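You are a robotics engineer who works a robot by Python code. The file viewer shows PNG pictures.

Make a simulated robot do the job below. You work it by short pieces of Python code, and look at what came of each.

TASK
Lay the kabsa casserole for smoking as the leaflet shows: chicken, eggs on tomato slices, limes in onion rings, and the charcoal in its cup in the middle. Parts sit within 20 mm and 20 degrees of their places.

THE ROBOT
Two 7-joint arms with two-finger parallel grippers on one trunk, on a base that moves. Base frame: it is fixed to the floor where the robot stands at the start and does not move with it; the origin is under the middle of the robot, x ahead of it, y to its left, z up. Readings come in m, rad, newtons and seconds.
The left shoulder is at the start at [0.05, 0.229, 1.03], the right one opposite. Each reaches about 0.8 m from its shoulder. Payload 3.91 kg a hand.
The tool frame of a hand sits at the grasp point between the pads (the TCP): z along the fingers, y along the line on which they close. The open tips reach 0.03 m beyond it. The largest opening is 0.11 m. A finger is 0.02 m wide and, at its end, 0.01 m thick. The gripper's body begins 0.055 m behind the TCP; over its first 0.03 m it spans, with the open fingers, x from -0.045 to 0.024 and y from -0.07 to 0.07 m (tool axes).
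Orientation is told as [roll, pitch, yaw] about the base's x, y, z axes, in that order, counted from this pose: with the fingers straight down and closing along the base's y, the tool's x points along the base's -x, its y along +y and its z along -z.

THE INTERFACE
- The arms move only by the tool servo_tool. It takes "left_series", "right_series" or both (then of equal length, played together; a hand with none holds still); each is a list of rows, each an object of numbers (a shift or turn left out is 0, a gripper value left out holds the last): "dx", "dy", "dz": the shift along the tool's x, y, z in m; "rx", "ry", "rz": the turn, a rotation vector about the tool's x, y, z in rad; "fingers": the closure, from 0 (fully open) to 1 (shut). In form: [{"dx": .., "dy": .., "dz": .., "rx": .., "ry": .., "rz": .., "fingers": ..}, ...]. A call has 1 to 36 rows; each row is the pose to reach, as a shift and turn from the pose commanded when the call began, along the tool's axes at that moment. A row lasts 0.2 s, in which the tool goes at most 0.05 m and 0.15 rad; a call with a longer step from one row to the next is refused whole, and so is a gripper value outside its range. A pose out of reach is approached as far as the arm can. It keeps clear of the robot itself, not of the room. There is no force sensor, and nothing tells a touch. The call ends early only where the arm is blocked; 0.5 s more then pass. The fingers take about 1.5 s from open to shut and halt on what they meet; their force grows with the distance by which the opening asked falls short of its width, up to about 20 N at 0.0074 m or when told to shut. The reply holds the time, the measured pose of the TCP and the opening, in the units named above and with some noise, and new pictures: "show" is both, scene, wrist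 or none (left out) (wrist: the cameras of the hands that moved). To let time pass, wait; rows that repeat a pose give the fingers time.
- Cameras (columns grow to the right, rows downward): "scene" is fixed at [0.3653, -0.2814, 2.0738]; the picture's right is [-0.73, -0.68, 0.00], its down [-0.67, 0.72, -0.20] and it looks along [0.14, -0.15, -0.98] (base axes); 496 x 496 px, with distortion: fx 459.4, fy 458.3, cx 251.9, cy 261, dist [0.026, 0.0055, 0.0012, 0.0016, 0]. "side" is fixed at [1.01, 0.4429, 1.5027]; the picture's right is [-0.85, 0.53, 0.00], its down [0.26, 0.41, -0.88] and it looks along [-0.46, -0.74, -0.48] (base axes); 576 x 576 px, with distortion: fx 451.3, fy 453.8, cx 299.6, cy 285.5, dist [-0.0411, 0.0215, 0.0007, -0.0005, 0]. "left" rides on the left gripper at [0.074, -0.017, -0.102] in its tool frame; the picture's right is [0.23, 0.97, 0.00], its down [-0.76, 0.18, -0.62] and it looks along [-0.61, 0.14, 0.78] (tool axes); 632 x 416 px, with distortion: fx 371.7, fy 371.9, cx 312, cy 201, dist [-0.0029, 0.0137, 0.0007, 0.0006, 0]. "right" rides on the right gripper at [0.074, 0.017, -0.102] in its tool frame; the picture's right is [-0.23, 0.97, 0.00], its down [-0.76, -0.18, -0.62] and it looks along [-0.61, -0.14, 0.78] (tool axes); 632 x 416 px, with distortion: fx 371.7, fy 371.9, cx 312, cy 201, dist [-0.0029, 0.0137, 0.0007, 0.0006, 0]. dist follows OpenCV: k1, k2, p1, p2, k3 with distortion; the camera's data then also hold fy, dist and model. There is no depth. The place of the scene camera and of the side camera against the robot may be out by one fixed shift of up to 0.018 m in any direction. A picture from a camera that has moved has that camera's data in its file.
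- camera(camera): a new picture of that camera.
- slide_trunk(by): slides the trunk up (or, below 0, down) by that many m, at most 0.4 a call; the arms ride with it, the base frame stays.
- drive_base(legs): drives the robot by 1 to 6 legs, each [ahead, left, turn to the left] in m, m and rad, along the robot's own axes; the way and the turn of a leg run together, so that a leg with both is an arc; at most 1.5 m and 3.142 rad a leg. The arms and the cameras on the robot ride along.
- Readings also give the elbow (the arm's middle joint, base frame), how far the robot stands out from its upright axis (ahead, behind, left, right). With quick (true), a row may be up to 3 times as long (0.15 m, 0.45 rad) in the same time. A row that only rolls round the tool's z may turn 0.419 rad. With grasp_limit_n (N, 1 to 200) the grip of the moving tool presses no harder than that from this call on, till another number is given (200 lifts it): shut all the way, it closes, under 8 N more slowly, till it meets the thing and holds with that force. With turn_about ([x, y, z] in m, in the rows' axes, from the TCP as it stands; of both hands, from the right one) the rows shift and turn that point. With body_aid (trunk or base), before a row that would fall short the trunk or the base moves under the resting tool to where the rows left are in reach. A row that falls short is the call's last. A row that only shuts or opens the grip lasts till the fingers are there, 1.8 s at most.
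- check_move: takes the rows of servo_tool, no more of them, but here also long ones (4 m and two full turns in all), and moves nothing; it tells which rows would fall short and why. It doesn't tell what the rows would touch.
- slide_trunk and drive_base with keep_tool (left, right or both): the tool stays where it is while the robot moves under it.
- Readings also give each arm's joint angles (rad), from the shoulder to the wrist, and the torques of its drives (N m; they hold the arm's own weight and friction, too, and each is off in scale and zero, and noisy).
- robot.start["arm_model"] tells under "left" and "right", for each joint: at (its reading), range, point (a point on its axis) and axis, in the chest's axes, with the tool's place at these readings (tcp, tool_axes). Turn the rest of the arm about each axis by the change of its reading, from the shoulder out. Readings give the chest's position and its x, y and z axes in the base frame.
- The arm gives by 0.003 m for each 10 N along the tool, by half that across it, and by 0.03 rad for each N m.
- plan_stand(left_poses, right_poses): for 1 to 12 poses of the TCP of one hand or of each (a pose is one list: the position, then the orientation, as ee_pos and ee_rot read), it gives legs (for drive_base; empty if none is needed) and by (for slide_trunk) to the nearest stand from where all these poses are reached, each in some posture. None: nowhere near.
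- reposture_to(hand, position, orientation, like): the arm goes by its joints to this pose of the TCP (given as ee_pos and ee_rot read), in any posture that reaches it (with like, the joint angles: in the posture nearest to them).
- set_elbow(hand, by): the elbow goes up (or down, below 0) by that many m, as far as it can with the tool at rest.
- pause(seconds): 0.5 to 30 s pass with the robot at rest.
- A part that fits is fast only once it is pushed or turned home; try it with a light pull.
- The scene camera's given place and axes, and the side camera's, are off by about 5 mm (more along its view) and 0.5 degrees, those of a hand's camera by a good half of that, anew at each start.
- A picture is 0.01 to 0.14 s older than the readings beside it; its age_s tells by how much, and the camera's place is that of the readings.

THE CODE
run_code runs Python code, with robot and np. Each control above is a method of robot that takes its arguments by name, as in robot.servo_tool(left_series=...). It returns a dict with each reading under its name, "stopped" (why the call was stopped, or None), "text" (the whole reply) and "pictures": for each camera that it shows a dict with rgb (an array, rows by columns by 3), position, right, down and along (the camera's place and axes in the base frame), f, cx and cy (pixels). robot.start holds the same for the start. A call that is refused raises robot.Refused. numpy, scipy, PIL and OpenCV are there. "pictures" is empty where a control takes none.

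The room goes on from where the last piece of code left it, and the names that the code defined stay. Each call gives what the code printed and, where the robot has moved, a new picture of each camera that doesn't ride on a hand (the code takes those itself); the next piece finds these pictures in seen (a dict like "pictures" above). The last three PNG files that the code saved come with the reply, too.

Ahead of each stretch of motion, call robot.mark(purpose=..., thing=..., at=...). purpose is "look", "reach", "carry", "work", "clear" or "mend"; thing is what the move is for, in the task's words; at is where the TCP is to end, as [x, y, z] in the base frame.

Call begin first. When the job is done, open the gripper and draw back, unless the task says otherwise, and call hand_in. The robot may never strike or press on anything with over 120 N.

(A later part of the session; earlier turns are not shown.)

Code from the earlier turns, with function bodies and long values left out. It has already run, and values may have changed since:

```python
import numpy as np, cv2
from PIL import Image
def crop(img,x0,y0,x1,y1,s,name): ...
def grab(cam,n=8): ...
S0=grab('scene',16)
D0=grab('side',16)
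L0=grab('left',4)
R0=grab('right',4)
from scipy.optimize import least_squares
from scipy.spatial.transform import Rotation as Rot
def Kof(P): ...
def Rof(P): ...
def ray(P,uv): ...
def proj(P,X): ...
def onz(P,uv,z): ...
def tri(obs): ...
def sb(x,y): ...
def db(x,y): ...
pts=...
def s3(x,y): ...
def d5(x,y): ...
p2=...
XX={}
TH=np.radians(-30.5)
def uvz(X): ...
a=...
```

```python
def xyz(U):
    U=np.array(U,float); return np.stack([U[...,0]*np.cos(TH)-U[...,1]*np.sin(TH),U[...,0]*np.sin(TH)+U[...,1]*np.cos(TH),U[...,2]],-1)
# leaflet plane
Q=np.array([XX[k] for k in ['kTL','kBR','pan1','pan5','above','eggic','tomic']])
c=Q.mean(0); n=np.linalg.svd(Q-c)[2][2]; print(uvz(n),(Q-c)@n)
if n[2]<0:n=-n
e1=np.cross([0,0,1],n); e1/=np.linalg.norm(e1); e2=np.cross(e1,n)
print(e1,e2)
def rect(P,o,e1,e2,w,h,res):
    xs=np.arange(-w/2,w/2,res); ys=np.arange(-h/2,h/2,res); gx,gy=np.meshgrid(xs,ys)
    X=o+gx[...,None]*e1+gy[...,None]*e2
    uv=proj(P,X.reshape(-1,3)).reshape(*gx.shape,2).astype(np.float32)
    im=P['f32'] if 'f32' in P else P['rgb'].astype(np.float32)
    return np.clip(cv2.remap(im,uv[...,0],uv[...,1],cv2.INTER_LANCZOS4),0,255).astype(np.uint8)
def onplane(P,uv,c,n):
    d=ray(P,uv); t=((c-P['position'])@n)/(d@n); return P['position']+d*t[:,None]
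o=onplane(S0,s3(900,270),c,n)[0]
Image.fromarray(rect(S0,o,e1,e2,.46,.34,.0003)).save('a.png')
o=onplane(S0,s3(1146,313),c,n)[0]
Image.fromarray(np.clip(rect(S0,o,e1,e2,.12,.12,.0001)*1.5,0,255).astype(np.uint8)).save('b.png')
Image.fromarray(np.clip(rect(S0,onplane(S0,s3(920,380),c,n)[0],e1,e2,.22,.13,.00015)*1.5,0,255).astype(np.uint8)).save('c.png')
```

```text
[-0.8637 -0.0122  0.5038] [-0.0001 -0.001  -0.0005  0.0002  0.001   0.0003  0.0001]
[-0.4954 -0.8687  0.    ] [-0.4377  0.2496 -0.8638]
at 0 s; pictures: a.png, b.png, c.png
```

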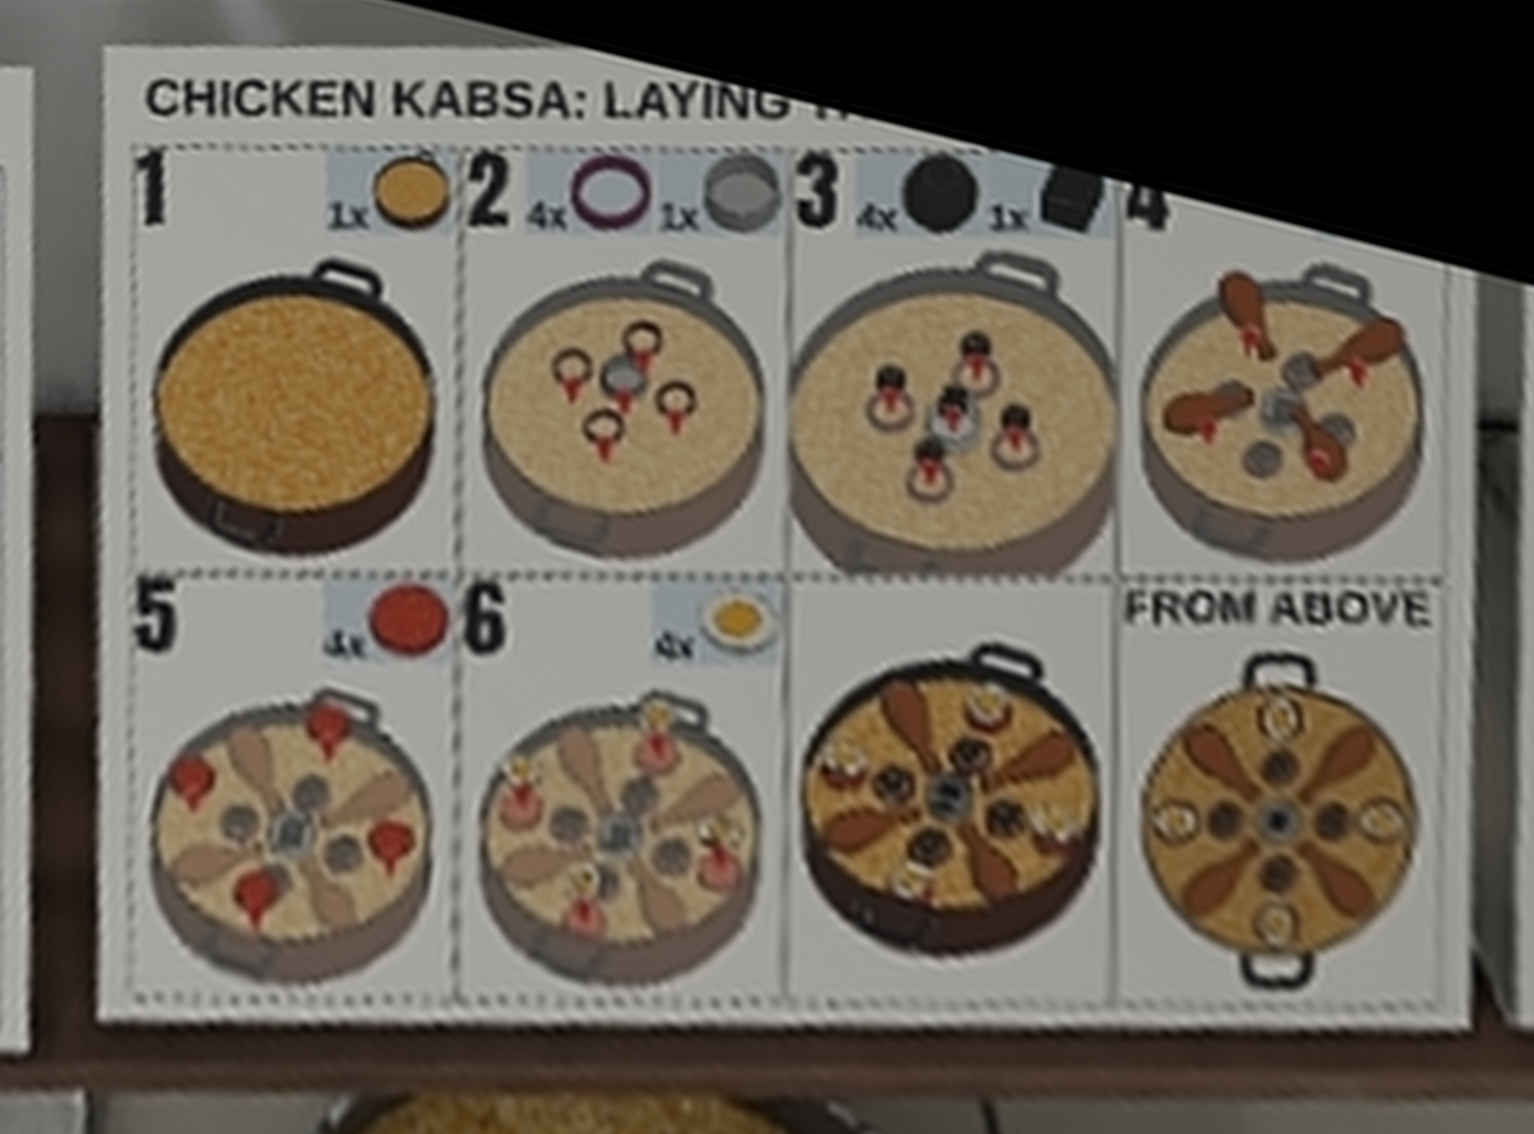

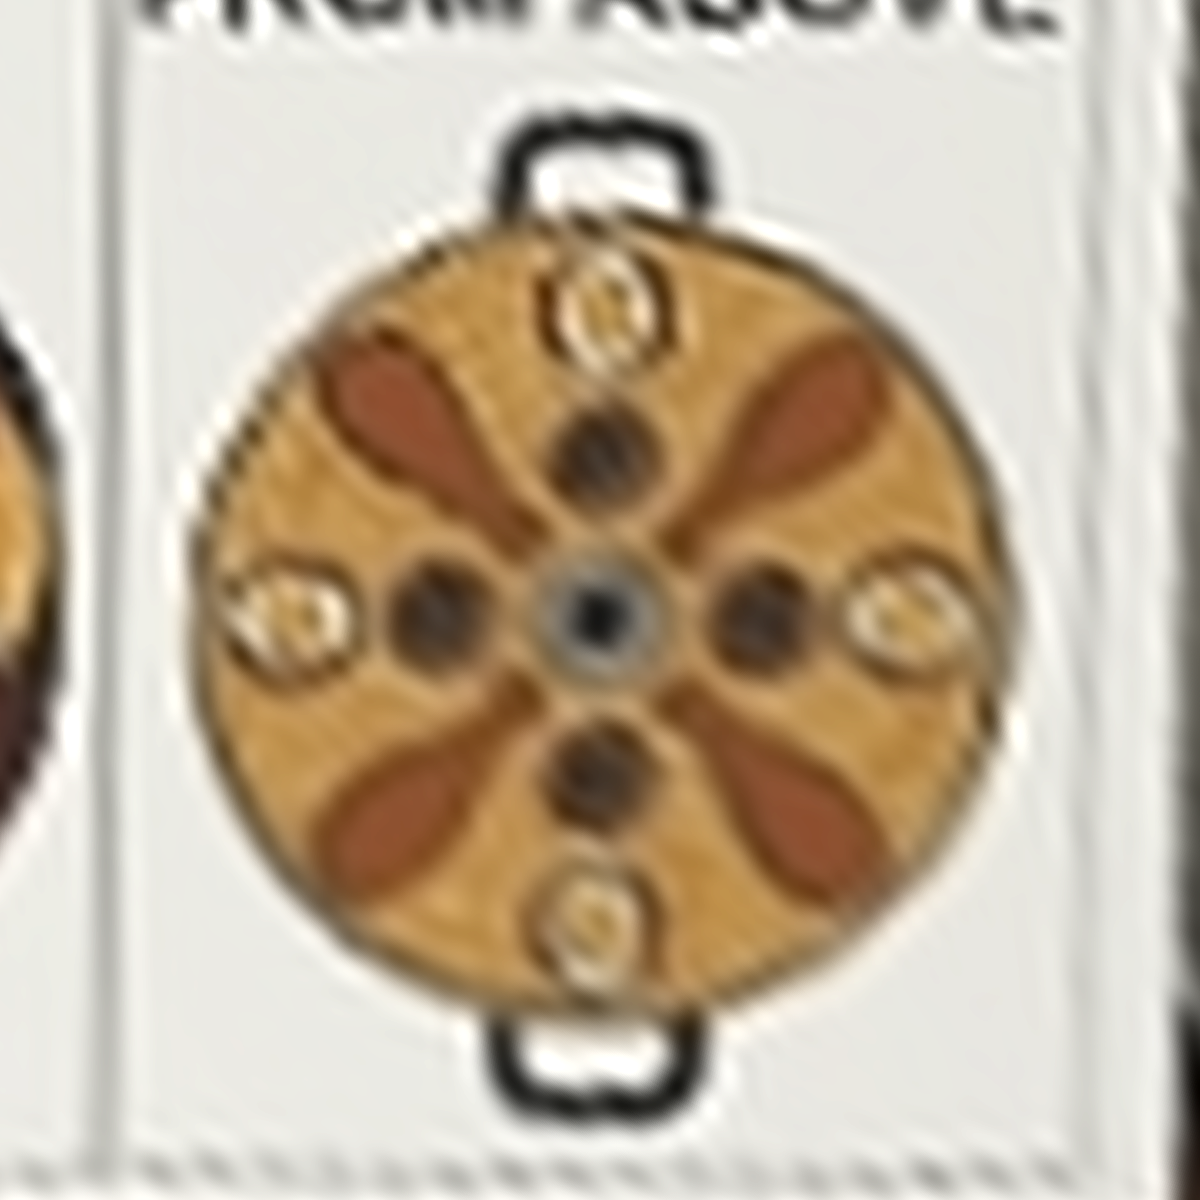

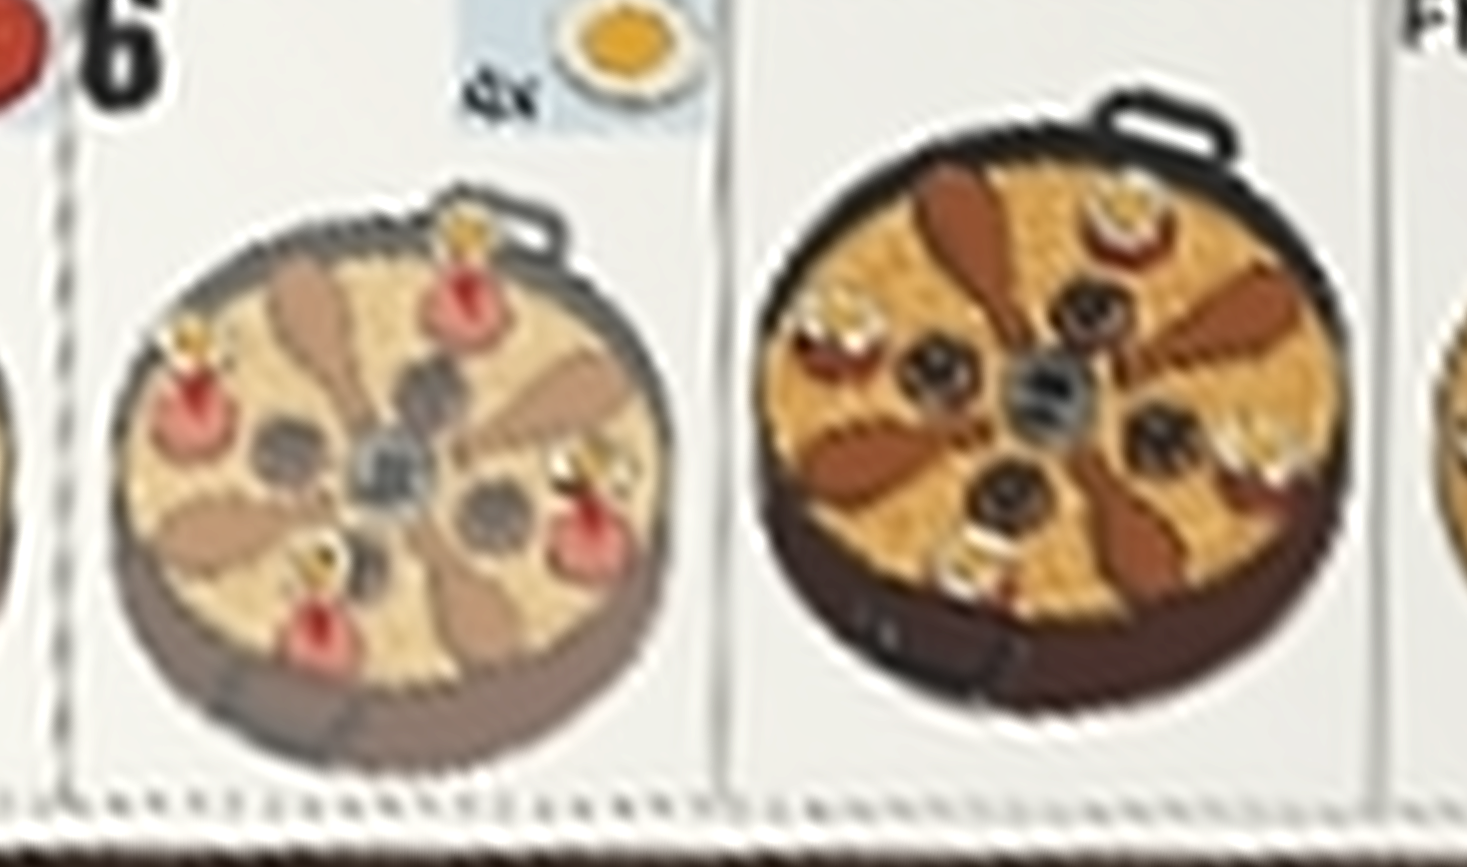

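```python
def cropb(P,x0,y0,x1,y1,s,name,g=1.0,grid=0):
    im=P['f32'] if 'f32' in P else P['rgb'].astype(np.float32)
    im=np.clip(im[y0:y1,x0:x1]*g,0,255).astype(np.uint8)
    im=cv2.resize(im,None,fx=s,fy=s,interpolation=cv2.INTER_CUBIC)
    if name: Image.fromarray(im).save(name)
    return im
cropb(D0,330,100,576,576,3,'a.png',1.8)
cropb(S0,130,290,400,496,5,'b.png',1.8)
cropb(D0,180,230,340,345,8,'c.png',1.8)
```

```text
at 0 s; pictures: a.png, b.png, c.png
```

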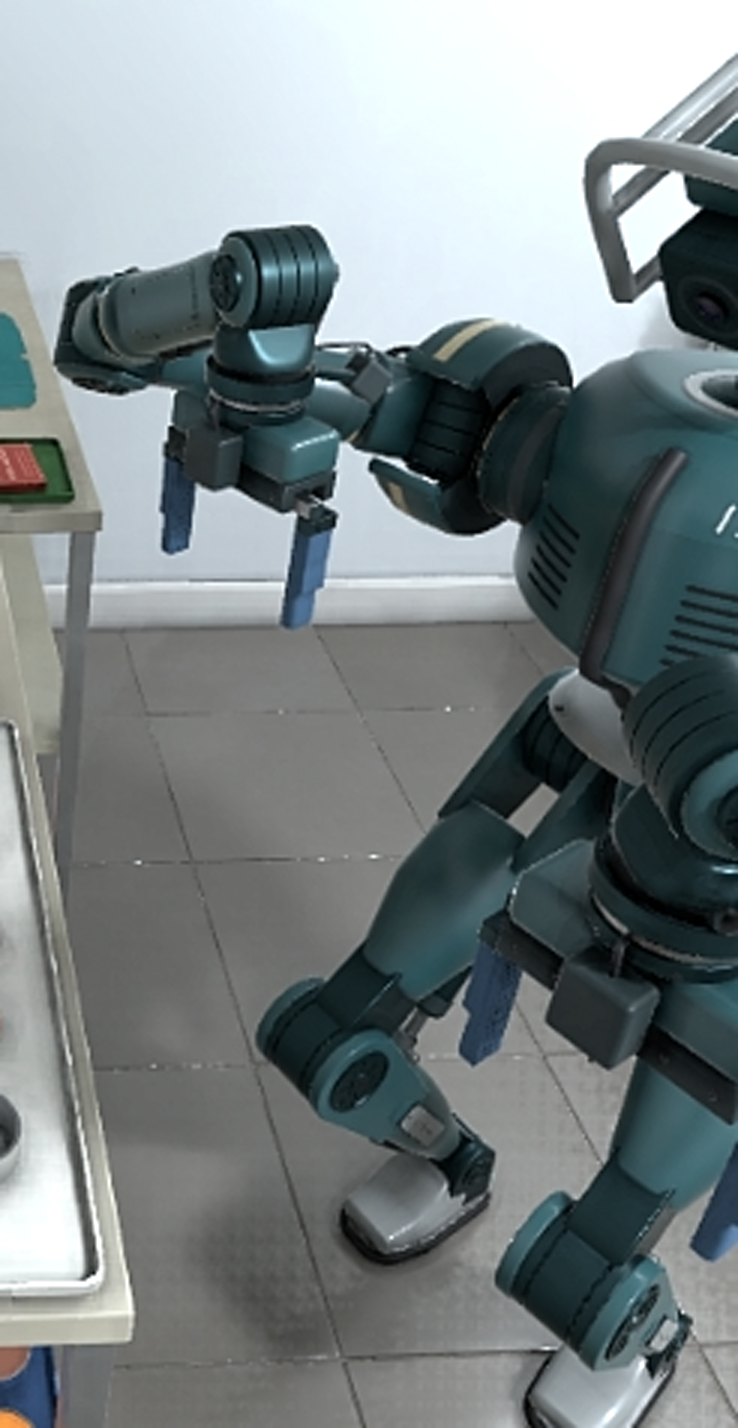

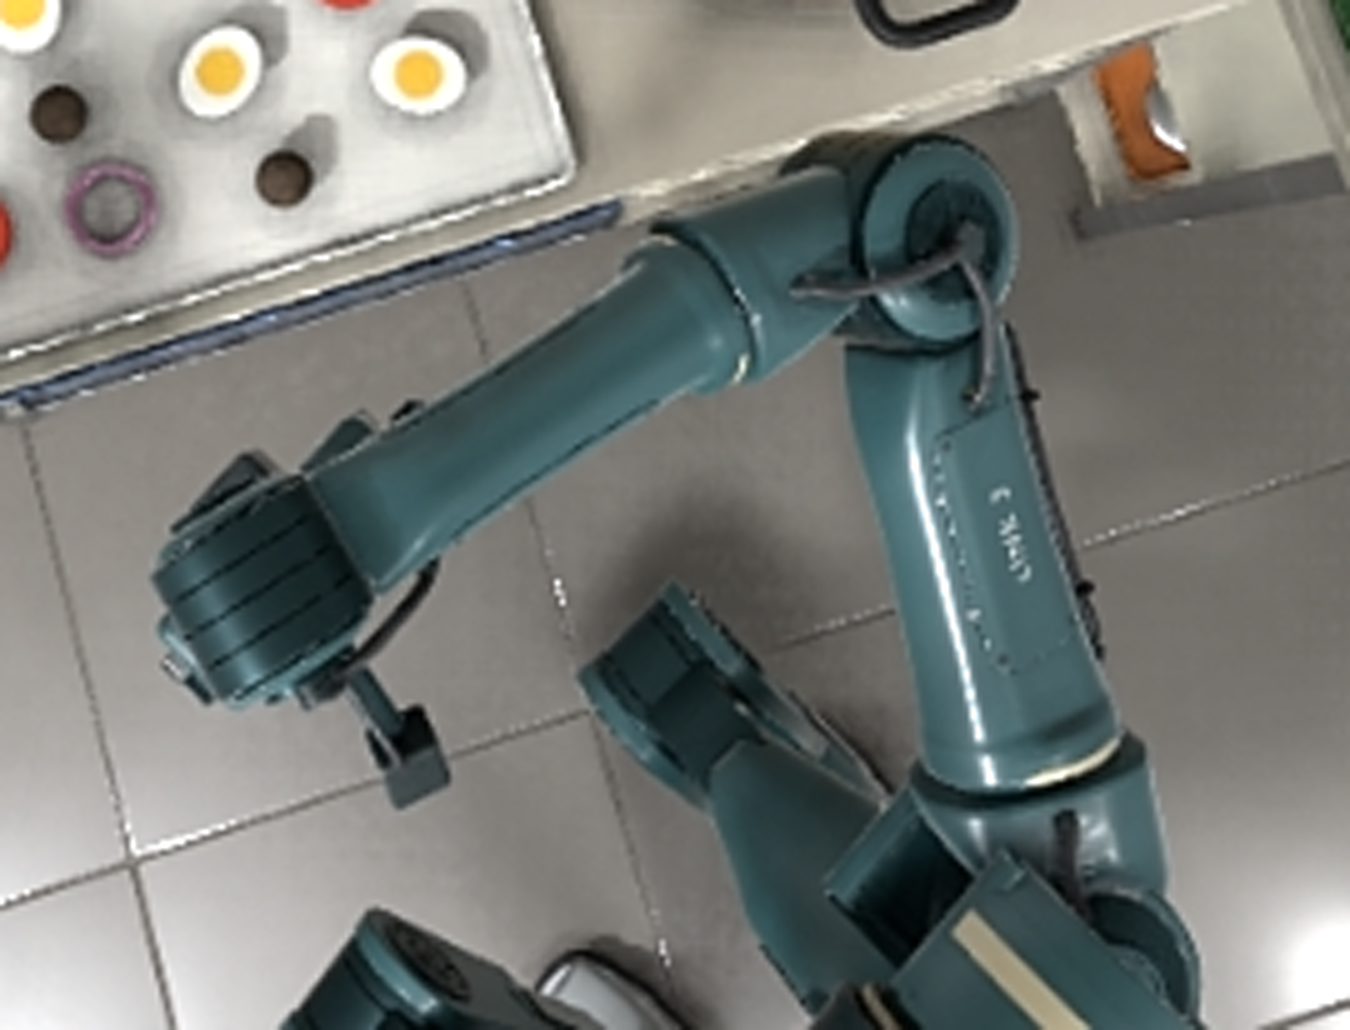

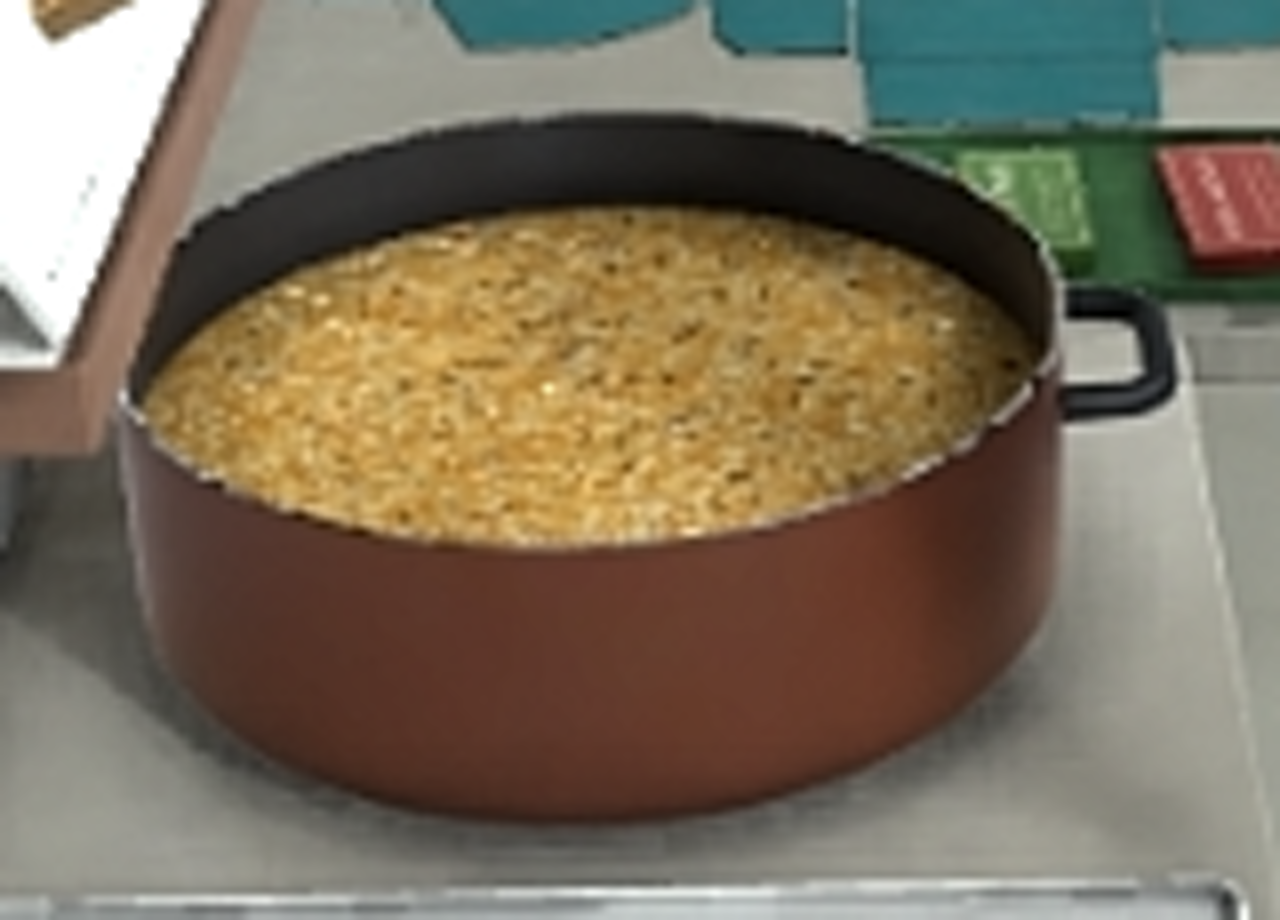

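```python
def cc(x0,y0,s): return lambda x,y: np.array([x0+(x+.5)/s-.5,y0+(y+.5)/s-.5])
da=cc(330,100,3); sb5=cc(130,290,5); dc=cc(180,230,8); r2=cc(0,0,2)
print('knee',tri([(S0,sb5(585,680)),(D0,da(318,1105))]),tri([(S0,sb5(672,585)),(D0,da(260,1040))]))
print('tile',tri([(S0,sb5(592,712)),(D0,da(260,1065))]),tri([(S0,sb5(133,862)),(D0,da(342,1357))]))
print('tips',proj(D0,[[0.3919,-0.2011,1.0153],[0.3919,-0.0811,1.0153],[0.5353,0.195,0.9611]]),da(175,549),da(296,624),da(482,1058))
print('left tip in scene',proj(S0,[[0.5353,0.195,0.9611]]),s3(150,1392))
rp={'tomB':r2(798,448),'tomC':r2(399,459),'eggB':r2(537,455),'limeC':r2(672,485),'limeD':r2(534,361),'ringB':r2(683,406),'traycornerFar':r2(264,217)}
for k in rp:
    X,e=tri([(S0,pts[k][0]),(D0,pts[k][1])]); print(k,proj(R0,X)[0]-rp[k], onz(R0,rp[k],X[2])[0]-X)
```

```text
knee (array([ 0.2183, -0.0956,  0.4215]), [array([0. , 1.1]), array([-1.3, -0.1])]) (array([ 0.2156, -0.1805,  0.428 ]), [array([0.1, 1.7]), array([-1.9, -0.2])])
tile (array([ 0.2321, -0.1144,  0.4644]), [array([ -0.7, -10.7]), array([11.9,  0.5])]) (array([0.3932, 0.1401, 0.4992]), [array([  0.3, -13.6]), array([18.5,  1.4])])
tips [[383.1132 287.2088]
 [422.3929 311.8964]
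 [482.3411 454.7259]] [388.     282.6667] [428.3333 307.6667] [490.3333 452.3333]
left tip in scene [[ 52.5629 462.9086]] [ 49.6667 463.6667]
tomB [13.1615  8.2564] [-0.0175 -0.0147  0.    ]
tomC [7.1981 9.1418] [-0.0165 -0.0024  0.    ]
eggB [9.8881 8.501 ] [-0.016  -0.0075  0.    ]
limeC [11.0658  7.9597] [-0.0171 -0.011   0.    ]
limeD [10.5164  7.2653] [-0.012  -0.0083  0.    ]
ringB [11.9786  7.7317] [-0.0149 -0.0118  0.    ]
traycornerFar [6.6258 3.4517] [-0.0047 -0.0044  0.    ]
at 0 s; pictures: none, as the robot has not moved
```

```python
def img(P): return P['f32'] if 'f32' in P else P['rgb'].astype(np.float32)
def score(im,kind):
    R,G,B=im[...,0],im[...,1],im[...,2]
    if kind=='tom': return (R-G)/(R+G+10)
    if kind=='egg': return (R+G-2*B)/(R+G+2*B+10)
    if kind=='ring': return (R+B-2*G)/(R+B+2*G+10)
    if kind in('lime','coal'): return -np.log(R+G+B+10)
    if kind=='drum': return (R-B)/(R+B+10)
def blob(P,uv,kind,rad,up=6,ret=False):
    im=img(P); x,y=int(round(uv[0])),int(round(uv[1])); r=int(rad)
    x0,y0=max(x-r,0),max(y-r,0); sub=im[y0:y+r+1,x0:x+r+1]
    sub=cv2.resize(sub,None,fx=up,fy=up,interpolation=cv2.INTER_CUBIC)
    s=score(np.clip(sub,0,255),kind)
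    bg=np.median(np.r_[s[0],s[-1],s[:,0],s[:,-1]])
    h,w=s.shape; yy,xx=np.mgrid[:h,:w]; cx_,cy_=(uv[0]-x0+.5)*up,(uv[1]-y0+.5)*up
    near=np.hypot(xx-cx_,yy-cy_)<rad*up*(0.75 if kind=='ring' else 0.3)
    fg=np.percentile(s[near],85 if kind=='ring' else 50)
    m=(s>(bg+(fg-bg)*(0.5 if kind not in('lime','coal') else .55))).astype(np.uint8)
    if kind=='ring': m=cv2.morphologyEx(m,cv2.MORPH_CLOSE,np.ones((up*2+1,up*2+1),np.uint8))
    cs,_=cv2.findContours(m,cv2.RETR_EXTERNAL,cv2.CHAIN_APPROX_NONE)
    cs=[c for c in cs if len(c)>20]
    c=max(cs,key=lambda c:cv2.pointPolygonTest(cv2.convexHull(c),(float(cx_),float(cy_)),True))
    cp=(c.reshape(-1,2)+.5)/up-.5+[x0,y0]
    if ret: return cp
    M=cv2.moments(cv2.convexHull(c)); return np.array([(M['m10']/M['m00']+.5)/up-.5+x0,(M['m01']/M['m00']+.5)/up-.5+y0])
kindof=lambda k: next((q for q in['tom','egg','ring','lime','coal','drum'] if k.startswith(q)),None)
OBS=[]; PICS={'S0':('scene',S0),'D0':('side',D0),'R0':('right',R0)}
for k,(a,b) in pts.items():
    kd=kindof(k)
    if kd in('tom','egg','ring','lime'):
        a2=blob(S0,a,kd,14 if kd!='lime' else 9); b2=blob(D0,b,kd,19 if kd!='lime' else 13)
        print(k,a2-a,b2-b); OBS+= [('S0',k,a2,.3),('D0',k,b2,.3)]
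    else: OBS+=[('S0',k,a,1.),('D0',k,b,1.)]
for k,(a,b) in p2.items(): OBS+=[('S0',k,a,1.),('D0',k,b,1.)]
for k in rp:
    kd=kindof(k)
    if kd:
        a2=blob(R0,rp[k],kd,26 if kd!='lime' else 18); print('R',k,a2-rp[k]); OBS.append(('R0',k,a2,.5))
    else: OBS.append(('R0',k,rp[k],1.5))
KNOWN=[('D0',[0.3919,-0.2011,1.0153],da(175,549),1.),('D0',[0.3919,-0.0811,1.0153],da(296,624),1.),('D0',[0.5353,0.195,0.9611],da(482,1058),1.5),('S0',[0.5353,0.195,0.9611],s3(150,1392),1.5)]
CAL={'scene':np.zeros(6),'side':np.zeros(6),'right':np.zeros(6),'left':np.zeros(6),'shift':np.zeros(3)}
def fix(cam,P,cal=None,extra=None):
    cal=cal or CAL; d=cal[cam].copy()
    if extra is not None: d=d+extra
    R=Rof(P); Q=dict(P); Q['position']=np.array(P['position'])+d[:3]@R+(cal['shift'] if cam in('scene','side') else 0)
    R2=Rot.from_rotvec(d[3:]).as_matrix()@R; Q['right'],Q['down'],Q['along']=R2; return Q
PT={}
def BA(verbose=True):
    names=sorted({o[1] for o in OBS}); names=[k for k in names if sum(o[1]==k for o in OBS)>1]
    hp=[p for p in PICS if PICS[p][0] in('left','right')]
    X0=[tri([(fix(*PICS[o[0]]),o[2]) for o in OBS if o[1]==k])[0] for k in names]
    byp={p:[o for o in OBS if o[0]==p and o[1] in names] for p in PICS}
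    idx={p:[names.index(o[1]) for o in byp[p]] for p in PICS}
    def unp(x): return {'scene':x[:6],'side':x[6:12],'right':x[12:18],'left':x[18:24],'shift':x[24:27]},x[27:27+6*len(hp)].reshape(-1,6),x[27+6*len(hp):].reshape(-1,3)
    sg=np.r_[[.004,.004,.008,.006,.006,.006]*2,[.002,.002,.003,.004,.004,.004]*2,[.01]*3,[.0005,.0005,.0005,.0015,.0015,.0015]*len(hp)]
    def res(x,det=False):
        cal,ex,X=unp(x); r=[x[:len(sg)]/sg]; D={}
        for p,(cam,P) in PICS.items():
            Q=fix(cam,P,cal,ex[hp.index(p)] if p in hp else None)
            if byp[p]:
                e=proj(Q,X[idx[p]])-np.array([o[2] for o in byp[p]]); D[p]=e
                r.append((e/np.array([o[3] for o in byp[p]])[:,None]).ravel())
            kn=[q for q in KNOWN if q[0]==p]
            if kn:
                e=proj(Q,[q[1] for q in kn])-np.array([q[2] for q in kn]); D[p+'k']=e; r.append((e/np.array([q[3] for q in kn])[:,None]).ravel())
        return D if det else np.concatenate(r)
    x0=np.r_[CAL['scene'],CAL['side'],CAL['right'],CAL['left'],CAL['shift'],np.zeros(6*len(hp)),np.ravel(X0)]
    s=least_squares(res,x0,x_scale=.003,loss='soft_l1',f_scale=2,max_nfev=40)
    cal,ex,X=unp(s.x); CAL.update(cal); PT.update(dict(zip(names,X)))
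    if verbose:
        for k in CAL: print(k,CAL[k])
        for p,e in res(s.x,True).items(): print(p,len(e),'rms',np.sqrt((e**2).mean()).round(2),'max',np.abs(e).max().round(2))
BA()
for k in PT: print(k,uvz(PT[k]))
```

```text
tomA [0.1751 0.0295] [-0.1329  1.7412]
tomB [ 0.3057 -0.0001] [-0.1115  1.361 ]
tomC [ 0.0985 -0.1092] [-0.1215  1.2456]
tomD [0.005  0.1859] [0.087  1.5101]
eggA [ 0.1564 -0.3036] [-0.0994  0.0562]
eggB [ 0.1277 -0.0647] [0.1695 0.0551]
eggC [ 0.1125 -0.2167] [ 0.0649 -0.2314]
limeA [ 0.5456 -0.1299] [-2.4031  0.4756]
limeB [ 0.618  -0.5245] [-1.4373  1.0381]
limeC [0.2335 0.0169] [-0.2339  0.3812]
limeD [ 0.3458 -0.4682] [-0.6649  0.4619]
ringA [-0.3257  0.2277] [ 0.224  -0.0635]
ringB [-0.0344  0.1731] [0.1749 0.2051]
ringC [-0.4559  0.1737] [0.0798 0.0469]
ringD [-0.1163  0.5985] [ 0.2389 -0.0735]
R tomB [-0.5349 -0.7872]
R tomC [ 0.2589 -0.7692]
R eggB [-0.1425  0.1969]
R limeC [-0.508  -0.5493]
R limeD [-0.7429 -0.2478]
R ringB [0.0414 0.4006]
scene [ 0.0014 -0.0011 -0.0044  0.0031 -0.0024 -0.0022]
side [-0.0001  0.0025  0.0025  0.0028  0.005  -0.0023]
right [ 0.0023 -0.0001 -0.0024  0.0005 -0.0037 -0.0002]
left [ 0. -0. -0. -0. -0.  0.]
shift [-0.0002 -0.0072 -0.0074]
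S0 30 rms 0.25 max 0.98
S0k 1 rms 1.25 max 1.4
D0 30 rms 0.25 max 1.09
D0k 3 rms 0.28 max 0.48
R0 7 rms 0.18 max 0.64
above [ 0.8316 -0.4328  1.2814]
coal [0.7734 0.1942 0.7998]
cup [0.6029 0.3546 0.8127]
eggA [0.7205 0.1958 0.8058]
eggB [0.6533 0.1001 0.8058]
eggC [ 0.6201 -0.0042  0.806 ]
eggic [ 0.8591 -0.268   1.3329]
handle [ 0.5538 -0.2787  0.8839]
kBR [ 0.8009 -0.4945  1.2239]
kTL [ 0.9444 -0.0737  1.485 ]
limeA [0.7821 0.3995 0.8002]
limeB [0.6846 0.2872 0.799 ]
limeC [0.6567 0.1908 0.8004]
limeD [0.5876 0.0813 0.7995]
pan1 [ 0.8904 -0.1292  1.3912]
pan5 [ 0.8257 -0.1315  1.2801]
rackBR [ 0.787  -0.0509  1.2276]
rackabove [0.81   0.0574 1.265 ]
ringA [0.7514 0.2799 0.7919]
ringB [0.5996 0.1789 0.7915]
ringC [0.7739 0.1008 0.7913]
ringD [ 0.7701 -0.0199  0.7917]
tabcorner [0.5225 0.4529 0.7823]
tomA [0.7116 0.3654 0.7918]
tomB [0.6085 0.2603 0.7918]
tomC [0.6951 0.0166 0.7915]
tomD [ 0.8752 -0.0025  0.7922]
tomic [ 0.8579 -0.1659  1.3343]
traycornerFar [ 0.5431 -0.0682  0.796 ]
traycornerNear [0.5414 0.4402 0.7916]
at 0 s; pictures: none, as the robot has not moved
```

```python
def circ(c,r,z,n=720):
    a=np.linspace(0,2*np.pi,n); return xyz(np.c_[c[0]+r*np.cos(a),c[1]+r*np.sin(a),np.full(n,z)])
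def cdist(P,C,uv):
    q=proj(P,C); return np.array([np.min(np.hypot(*(q-p).T)) for p in uv])
rimS=[sb(854,300),sb(868,385),sb(930,472),sb(1020,520),sb(1110,533),sb(1270,487),sb(1340,390),sb(1361,280),sb(1335,170),sb(1260,85),sb(875,170)]
rimD=[dc(125,400),dc(200,477),dc(350,528),dc(560,549),dc(760,531),dc(930,470),dc(1030,395),dc(1060,300),dc(980,180),dc(820,130),dc(620,116),dc(420,135),dc(230,207)]
riceD=[dc(150,392),dc(250,305),dc(400,235),dc(600,206),dc(780,216),dc(920,267),dc(1020,345)]
riceS=[sb(1130,67),sb(1220,101),sb(1300,175),sb(1342,260),sb(1345,320)]
botD=[dc(170,670),dc(300,765),dc(450,812),dc(600,823),dc(760,805),dc(900,755),dc(1020,665)]
def fitpot():
    S,D=fix('scene',S0),fix('side',D0)
    def f(p):
        C=circ(p[:2],p[2],p[3],3000); C2=circ(p[:2],p[2]-.002,p[4],3000); C3=circ(p[:2],p[2]+.001,p[5],3000)
        return np.r_[cdist(S,C,rimS),cdist(D,C,rimD),cdist(D,C2,riceD),cdist(S,C2,riceS),.3*cdist(D,C3,botD)]
    s=least_squares(f,[.74,-.25,.16,.89,.86,.785],diff_step=1e-3); print(s.x,np.abs(s.fun).max()); return s.x
POT=fitpot()
S,D=fix('scene',S0),fix('side',D0)
print('handle roots',uvz(onz(S,[sb(1130,548),sb(1243,512),sb(1160,590),sb(1250,558)],PT['handle'][2])))
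# shelf front edge
print('shelf top front',uvz(onz(S,[s3(0,750),s3(610,584),s3(1014,468),s3(1488,332)],1.222)))
print('shelf corner',uvz(onz(D,[d5(955,1285),d5(1297,395)],1.222)))
Pc=onz(D,[d5(955,1285)],1.222)[0]
for dz in(.01,.015,.02,.025): print(dz,proj(D,Pc-[0,0,dz]),d5(960,1332))
eu=xyz([1,0,0]); ev=xyz([0,1,0])
im=rect(S,xyz([.76,.19,.797]),-ev,-eu,.56,.5,.0004); Image.fromarray(np.clip(im*1.4,0,255).astype(np.uint8)).save('a.png')
im=rect(D,xyz([.76,.19,.805]),-ev,-eu,.56,.5,.0004); Image.fromarray(np.clip(im*1.4,0,255).astype(np.uint8)).save('b.png')
im=rect(S,xyz([POT[0],POT[1],POT[3]]),-ev,-eu,.46,.46,.0004); cv2.circle(im,(575,575),int(POT[2]/.0004),(0,255,0),1); cv2.line(im,(575,0),(575,1150),(0,255,0),1);Image.fromarray(np.clip(im*1.4,0,255).astype(np.uint8)).save('c.png')
```

```text
[ 0.7609 -0.2794  0.1706  0.9022  0.8599  0.7978] 1.6494341195555953
handle roots [[ 0.5877 -0.2423  0.8839]
 [ 0.589  -0.3203  0.8839]
 [ 0.5559 -0.2523  0.8839]
 [ 0.5589 -0.3148  0.8839]]
shelf top front [[ 0.7841  0.3318  1.222 ]
 [ 0.7797 -0.0638  1.222 ]
 [ 0.78   -0.34    1.222 ]
 [ 0.7796 -0.6715  1.222 ]]
shelf corner [[ 0.7794  0.3752  1.222 ]
 [ 0.8004 -1.4642  1.222 ]]
0.01 [[191.5393 283.4808]] [191.6 286. ]
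0.015 [[192.0037 286.8786]] [191.6 286. ]
0.02 [[192.4649 290.2484]] [191.6 286. ]
0.025 [[192.9226 293.5904]] [191.6 286. ]
at 0 s; pictures: a.png, b.png, c.png
```

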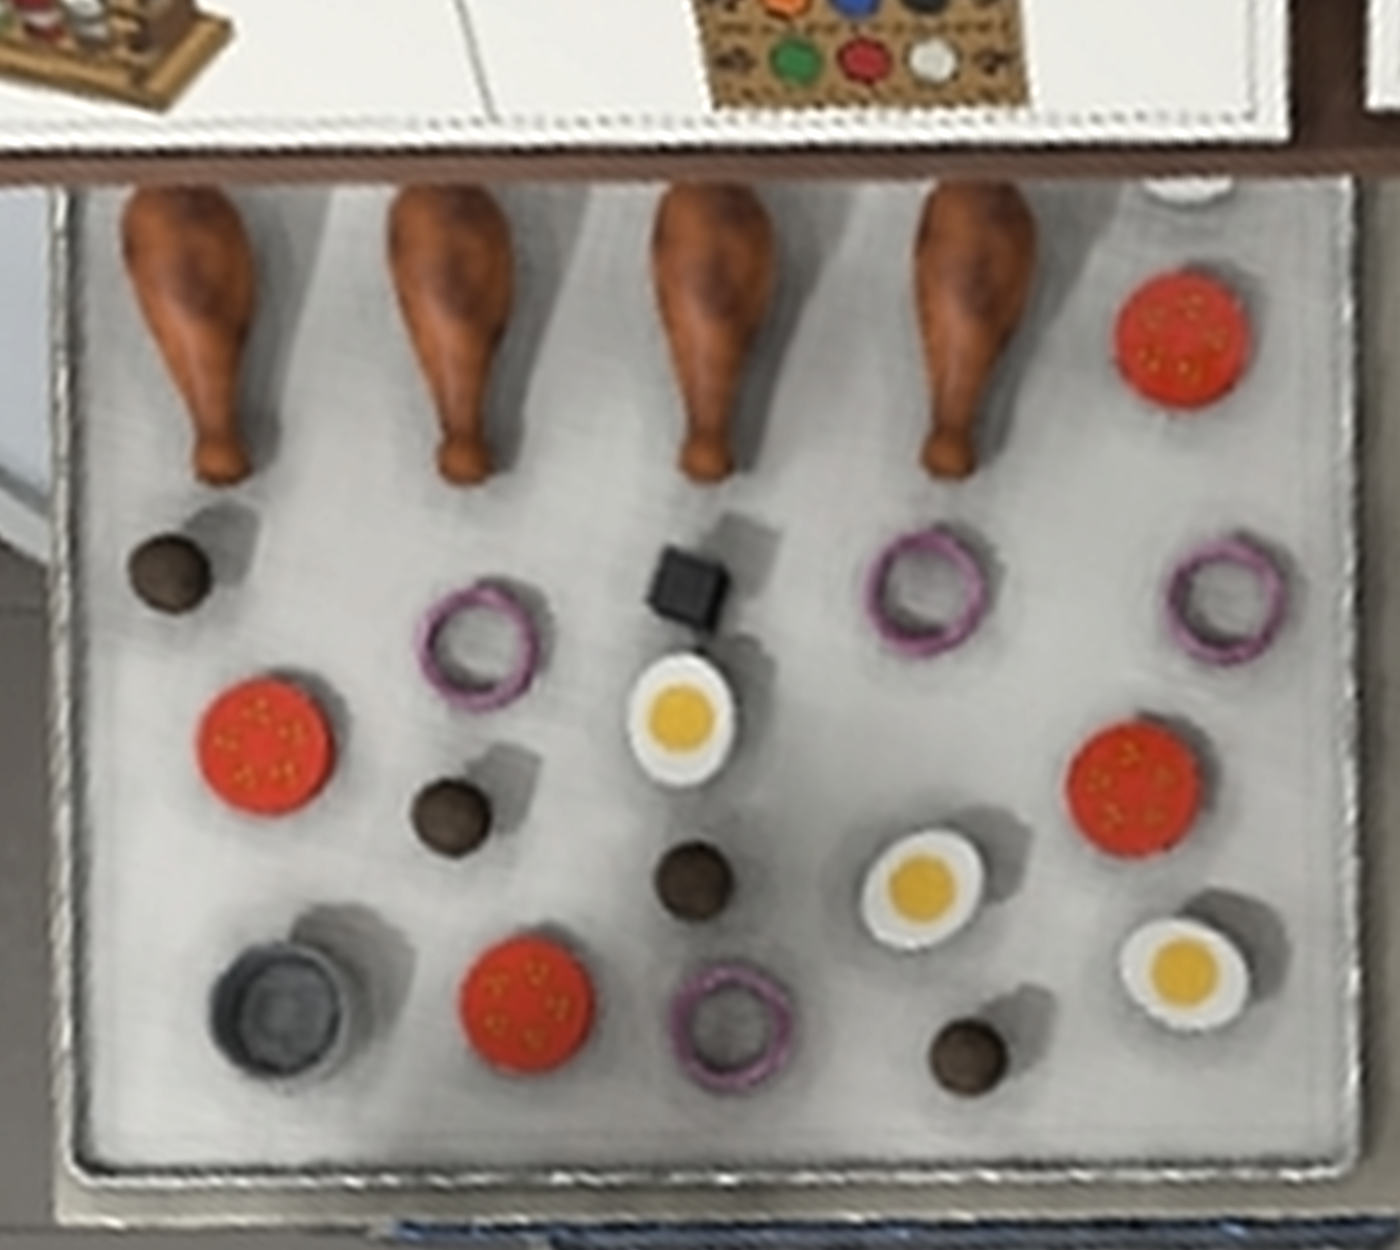

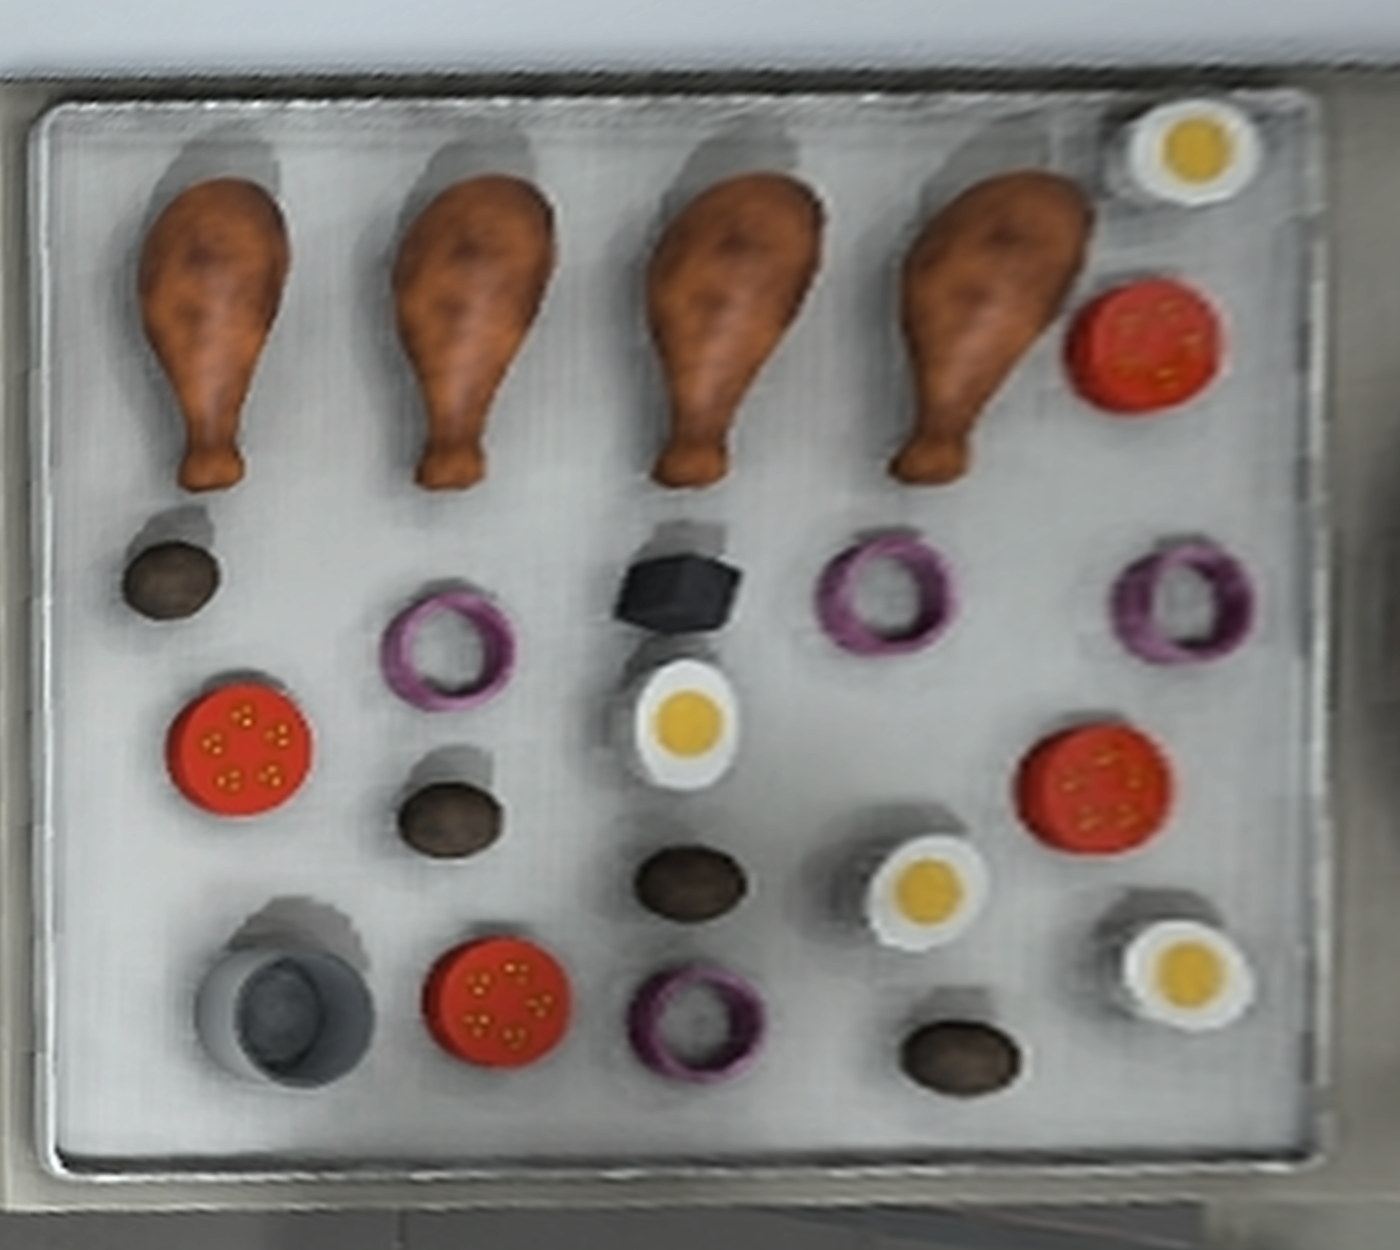

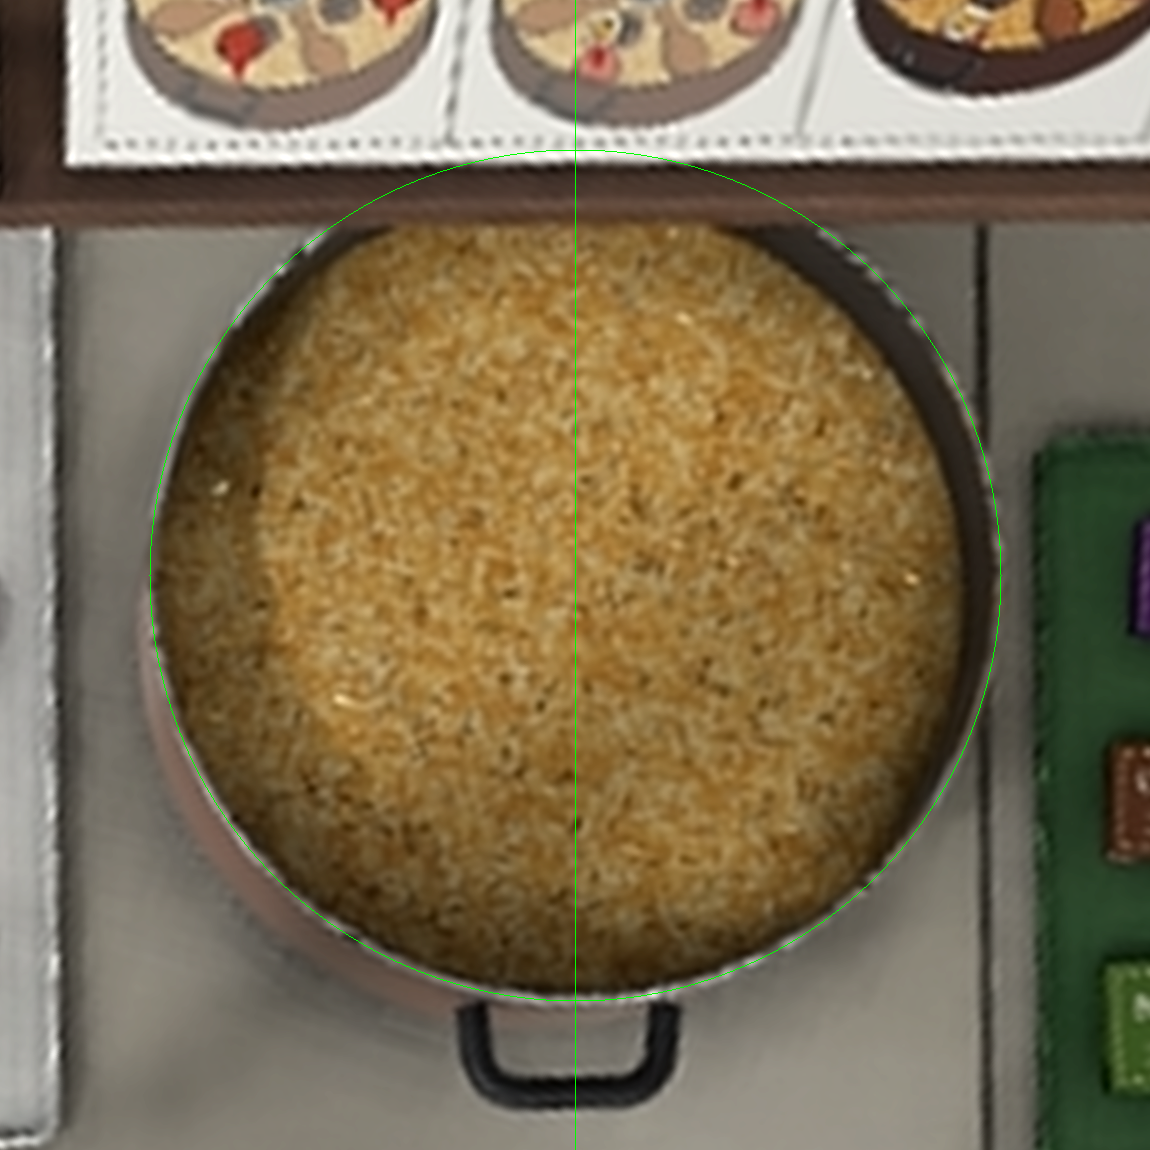

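```python
Rr=fix('right',R0)
print('shelf back corner',uvz(onz(D,[d5(160,1297),d5(368,1087)],1.222)))
print('table back',uvz(onz(D,[db(65,1300),db(440,310)],.783)))
print('bluetray',[ (uvz(X),e) for X,e in [tri([(S,sb(935,725)),(Rr,r2(372,32))])]])
print('floor strip',uvz(onz(S,[s3(0,920),s3(110,893),s3(0,860),s3(110,885)],0)), uvz(onz(L0,[(241,172),(360,257),(226,230)],0)))
print('next table corner',uvz(onz(S,[s3(1215,990)],.783)), uvz(tri([(S,s3(1215,990)),(D,db(1175,203))])[0]))
# drumsticks: contour in both cameras
DR={}
for k,a,b in [('A',(sb(122,402),sb(165,500)),(db(310,1105),db(500,1102))),('B',(sb(268,358),sb(302,460)),(db(370,912),db(535,925))),('C',(sb(413,315),sb(435,420)),(db(417,755),db(563,776))),('D',(sb(553,272),sb(568,380)),(db(460,625),db(585,652)))]:
    m,e1_=tri([(S,a[0]),(D,b[0])]); kn,e2_=tri([(S,a[1]),(D,b[1])]); DR[k]=(uvz(m),uvz(kn)); d=uvz(m)-uvz(kn); print(k,uvz(m),uvz(kn),np.degrees(np.arctan2(d[1],d[0])),e1_,e2_)
eD=blob(D0,db(408,538),'egg',11); print('eggD',uvz(onz(D,eD,.806)))
PT['eggD']=onz(D,eD,.806)[0]
ims=[rect(Rr,PT['eggB'],-ev,-eu,.08,.08,.0002)]+[rect(D,PT[k],-ev,-eu,.08,.08,.0002) for k in['eggA','eggB','eggC','eggD']]+[rect(S,PT[k],-ev,-eu,.08,.08,.0002) for k in['eggA','eggB','eggC']]
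Image.fromarray(np.clip(np.vstack([np.hstack(ims[:4]),np.hstack(ims[4:])])*1.3,0,255).astype(np.uint8)).save('a.png')
cropb(D0,0,200,200,576,4,'b.png',1.6)
cropb(D0,200,380,350,520,9,'c.png',1.5)
```

```text
shelf back corner [[0.984  0.3754 1.222 ]
 [0.9875 0.2389 1.222 ]]
table back [[ 0.9874  0.4566  0.783 ]
 [ 0.9998 -0.3226  0.783 ]]
bluetray [(array([ 0.5328, -0.0957,  0.4857]), [array([0.2, 0.1]), array([0.3, 0.4])])]
floor strip [[0.9916 0.9505 0.    ]
 [0.984  0.7873 0.    ]
 [1.0811 0.9339 0.    ]
 [0.9959 0.7849 0.    ]] [[0.987  0.7692 0.    ]
 [0.9884 1.4025 0.    ]
 [1.2546 0.8951 0.    ]]
next table corner [[ 0.4025 -0.4908  0.783 ]] [ 0.4033 -0.4921  0.7795]
A [0.9002 0.3906 0.8114] [0.8246 0.3808 0.7989] 7.352930949236955 [array([-0.2, -0.5]), array([0.8, 0.2])] [array([0.1, 0.2]), array([-0.3, -0.1])]
B [0.901  0.2865 0.8105] [0.8253 0.2838 0.7972] 2.0670712431179634 [array([-0. , -0.1]), array([0.2, 0. ])] [array([0.1, 0.2]), array([-0.3, -0.1])]
C [0.9022 0.1818 0.8092] [0.8261 0.1873 0.7984] -4.125871708141888 [array([0., 0.]), array([-0., -0.])] [array([0. , 0.1]), array([-0.2, -0. ])]
D [0.9021 0.0787 0.8099] [0.8278 0.0901 0.7978] -8.722396316322609 [array([0.2, 0.7]), array([-0.9, -0.2])] [array([-0., -0.]), array([0., 0.])]
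eggD [[ 0.9496 -0.0072  0.806 ]]
at 0 s; pictures: a.png, b.png, c.png
```

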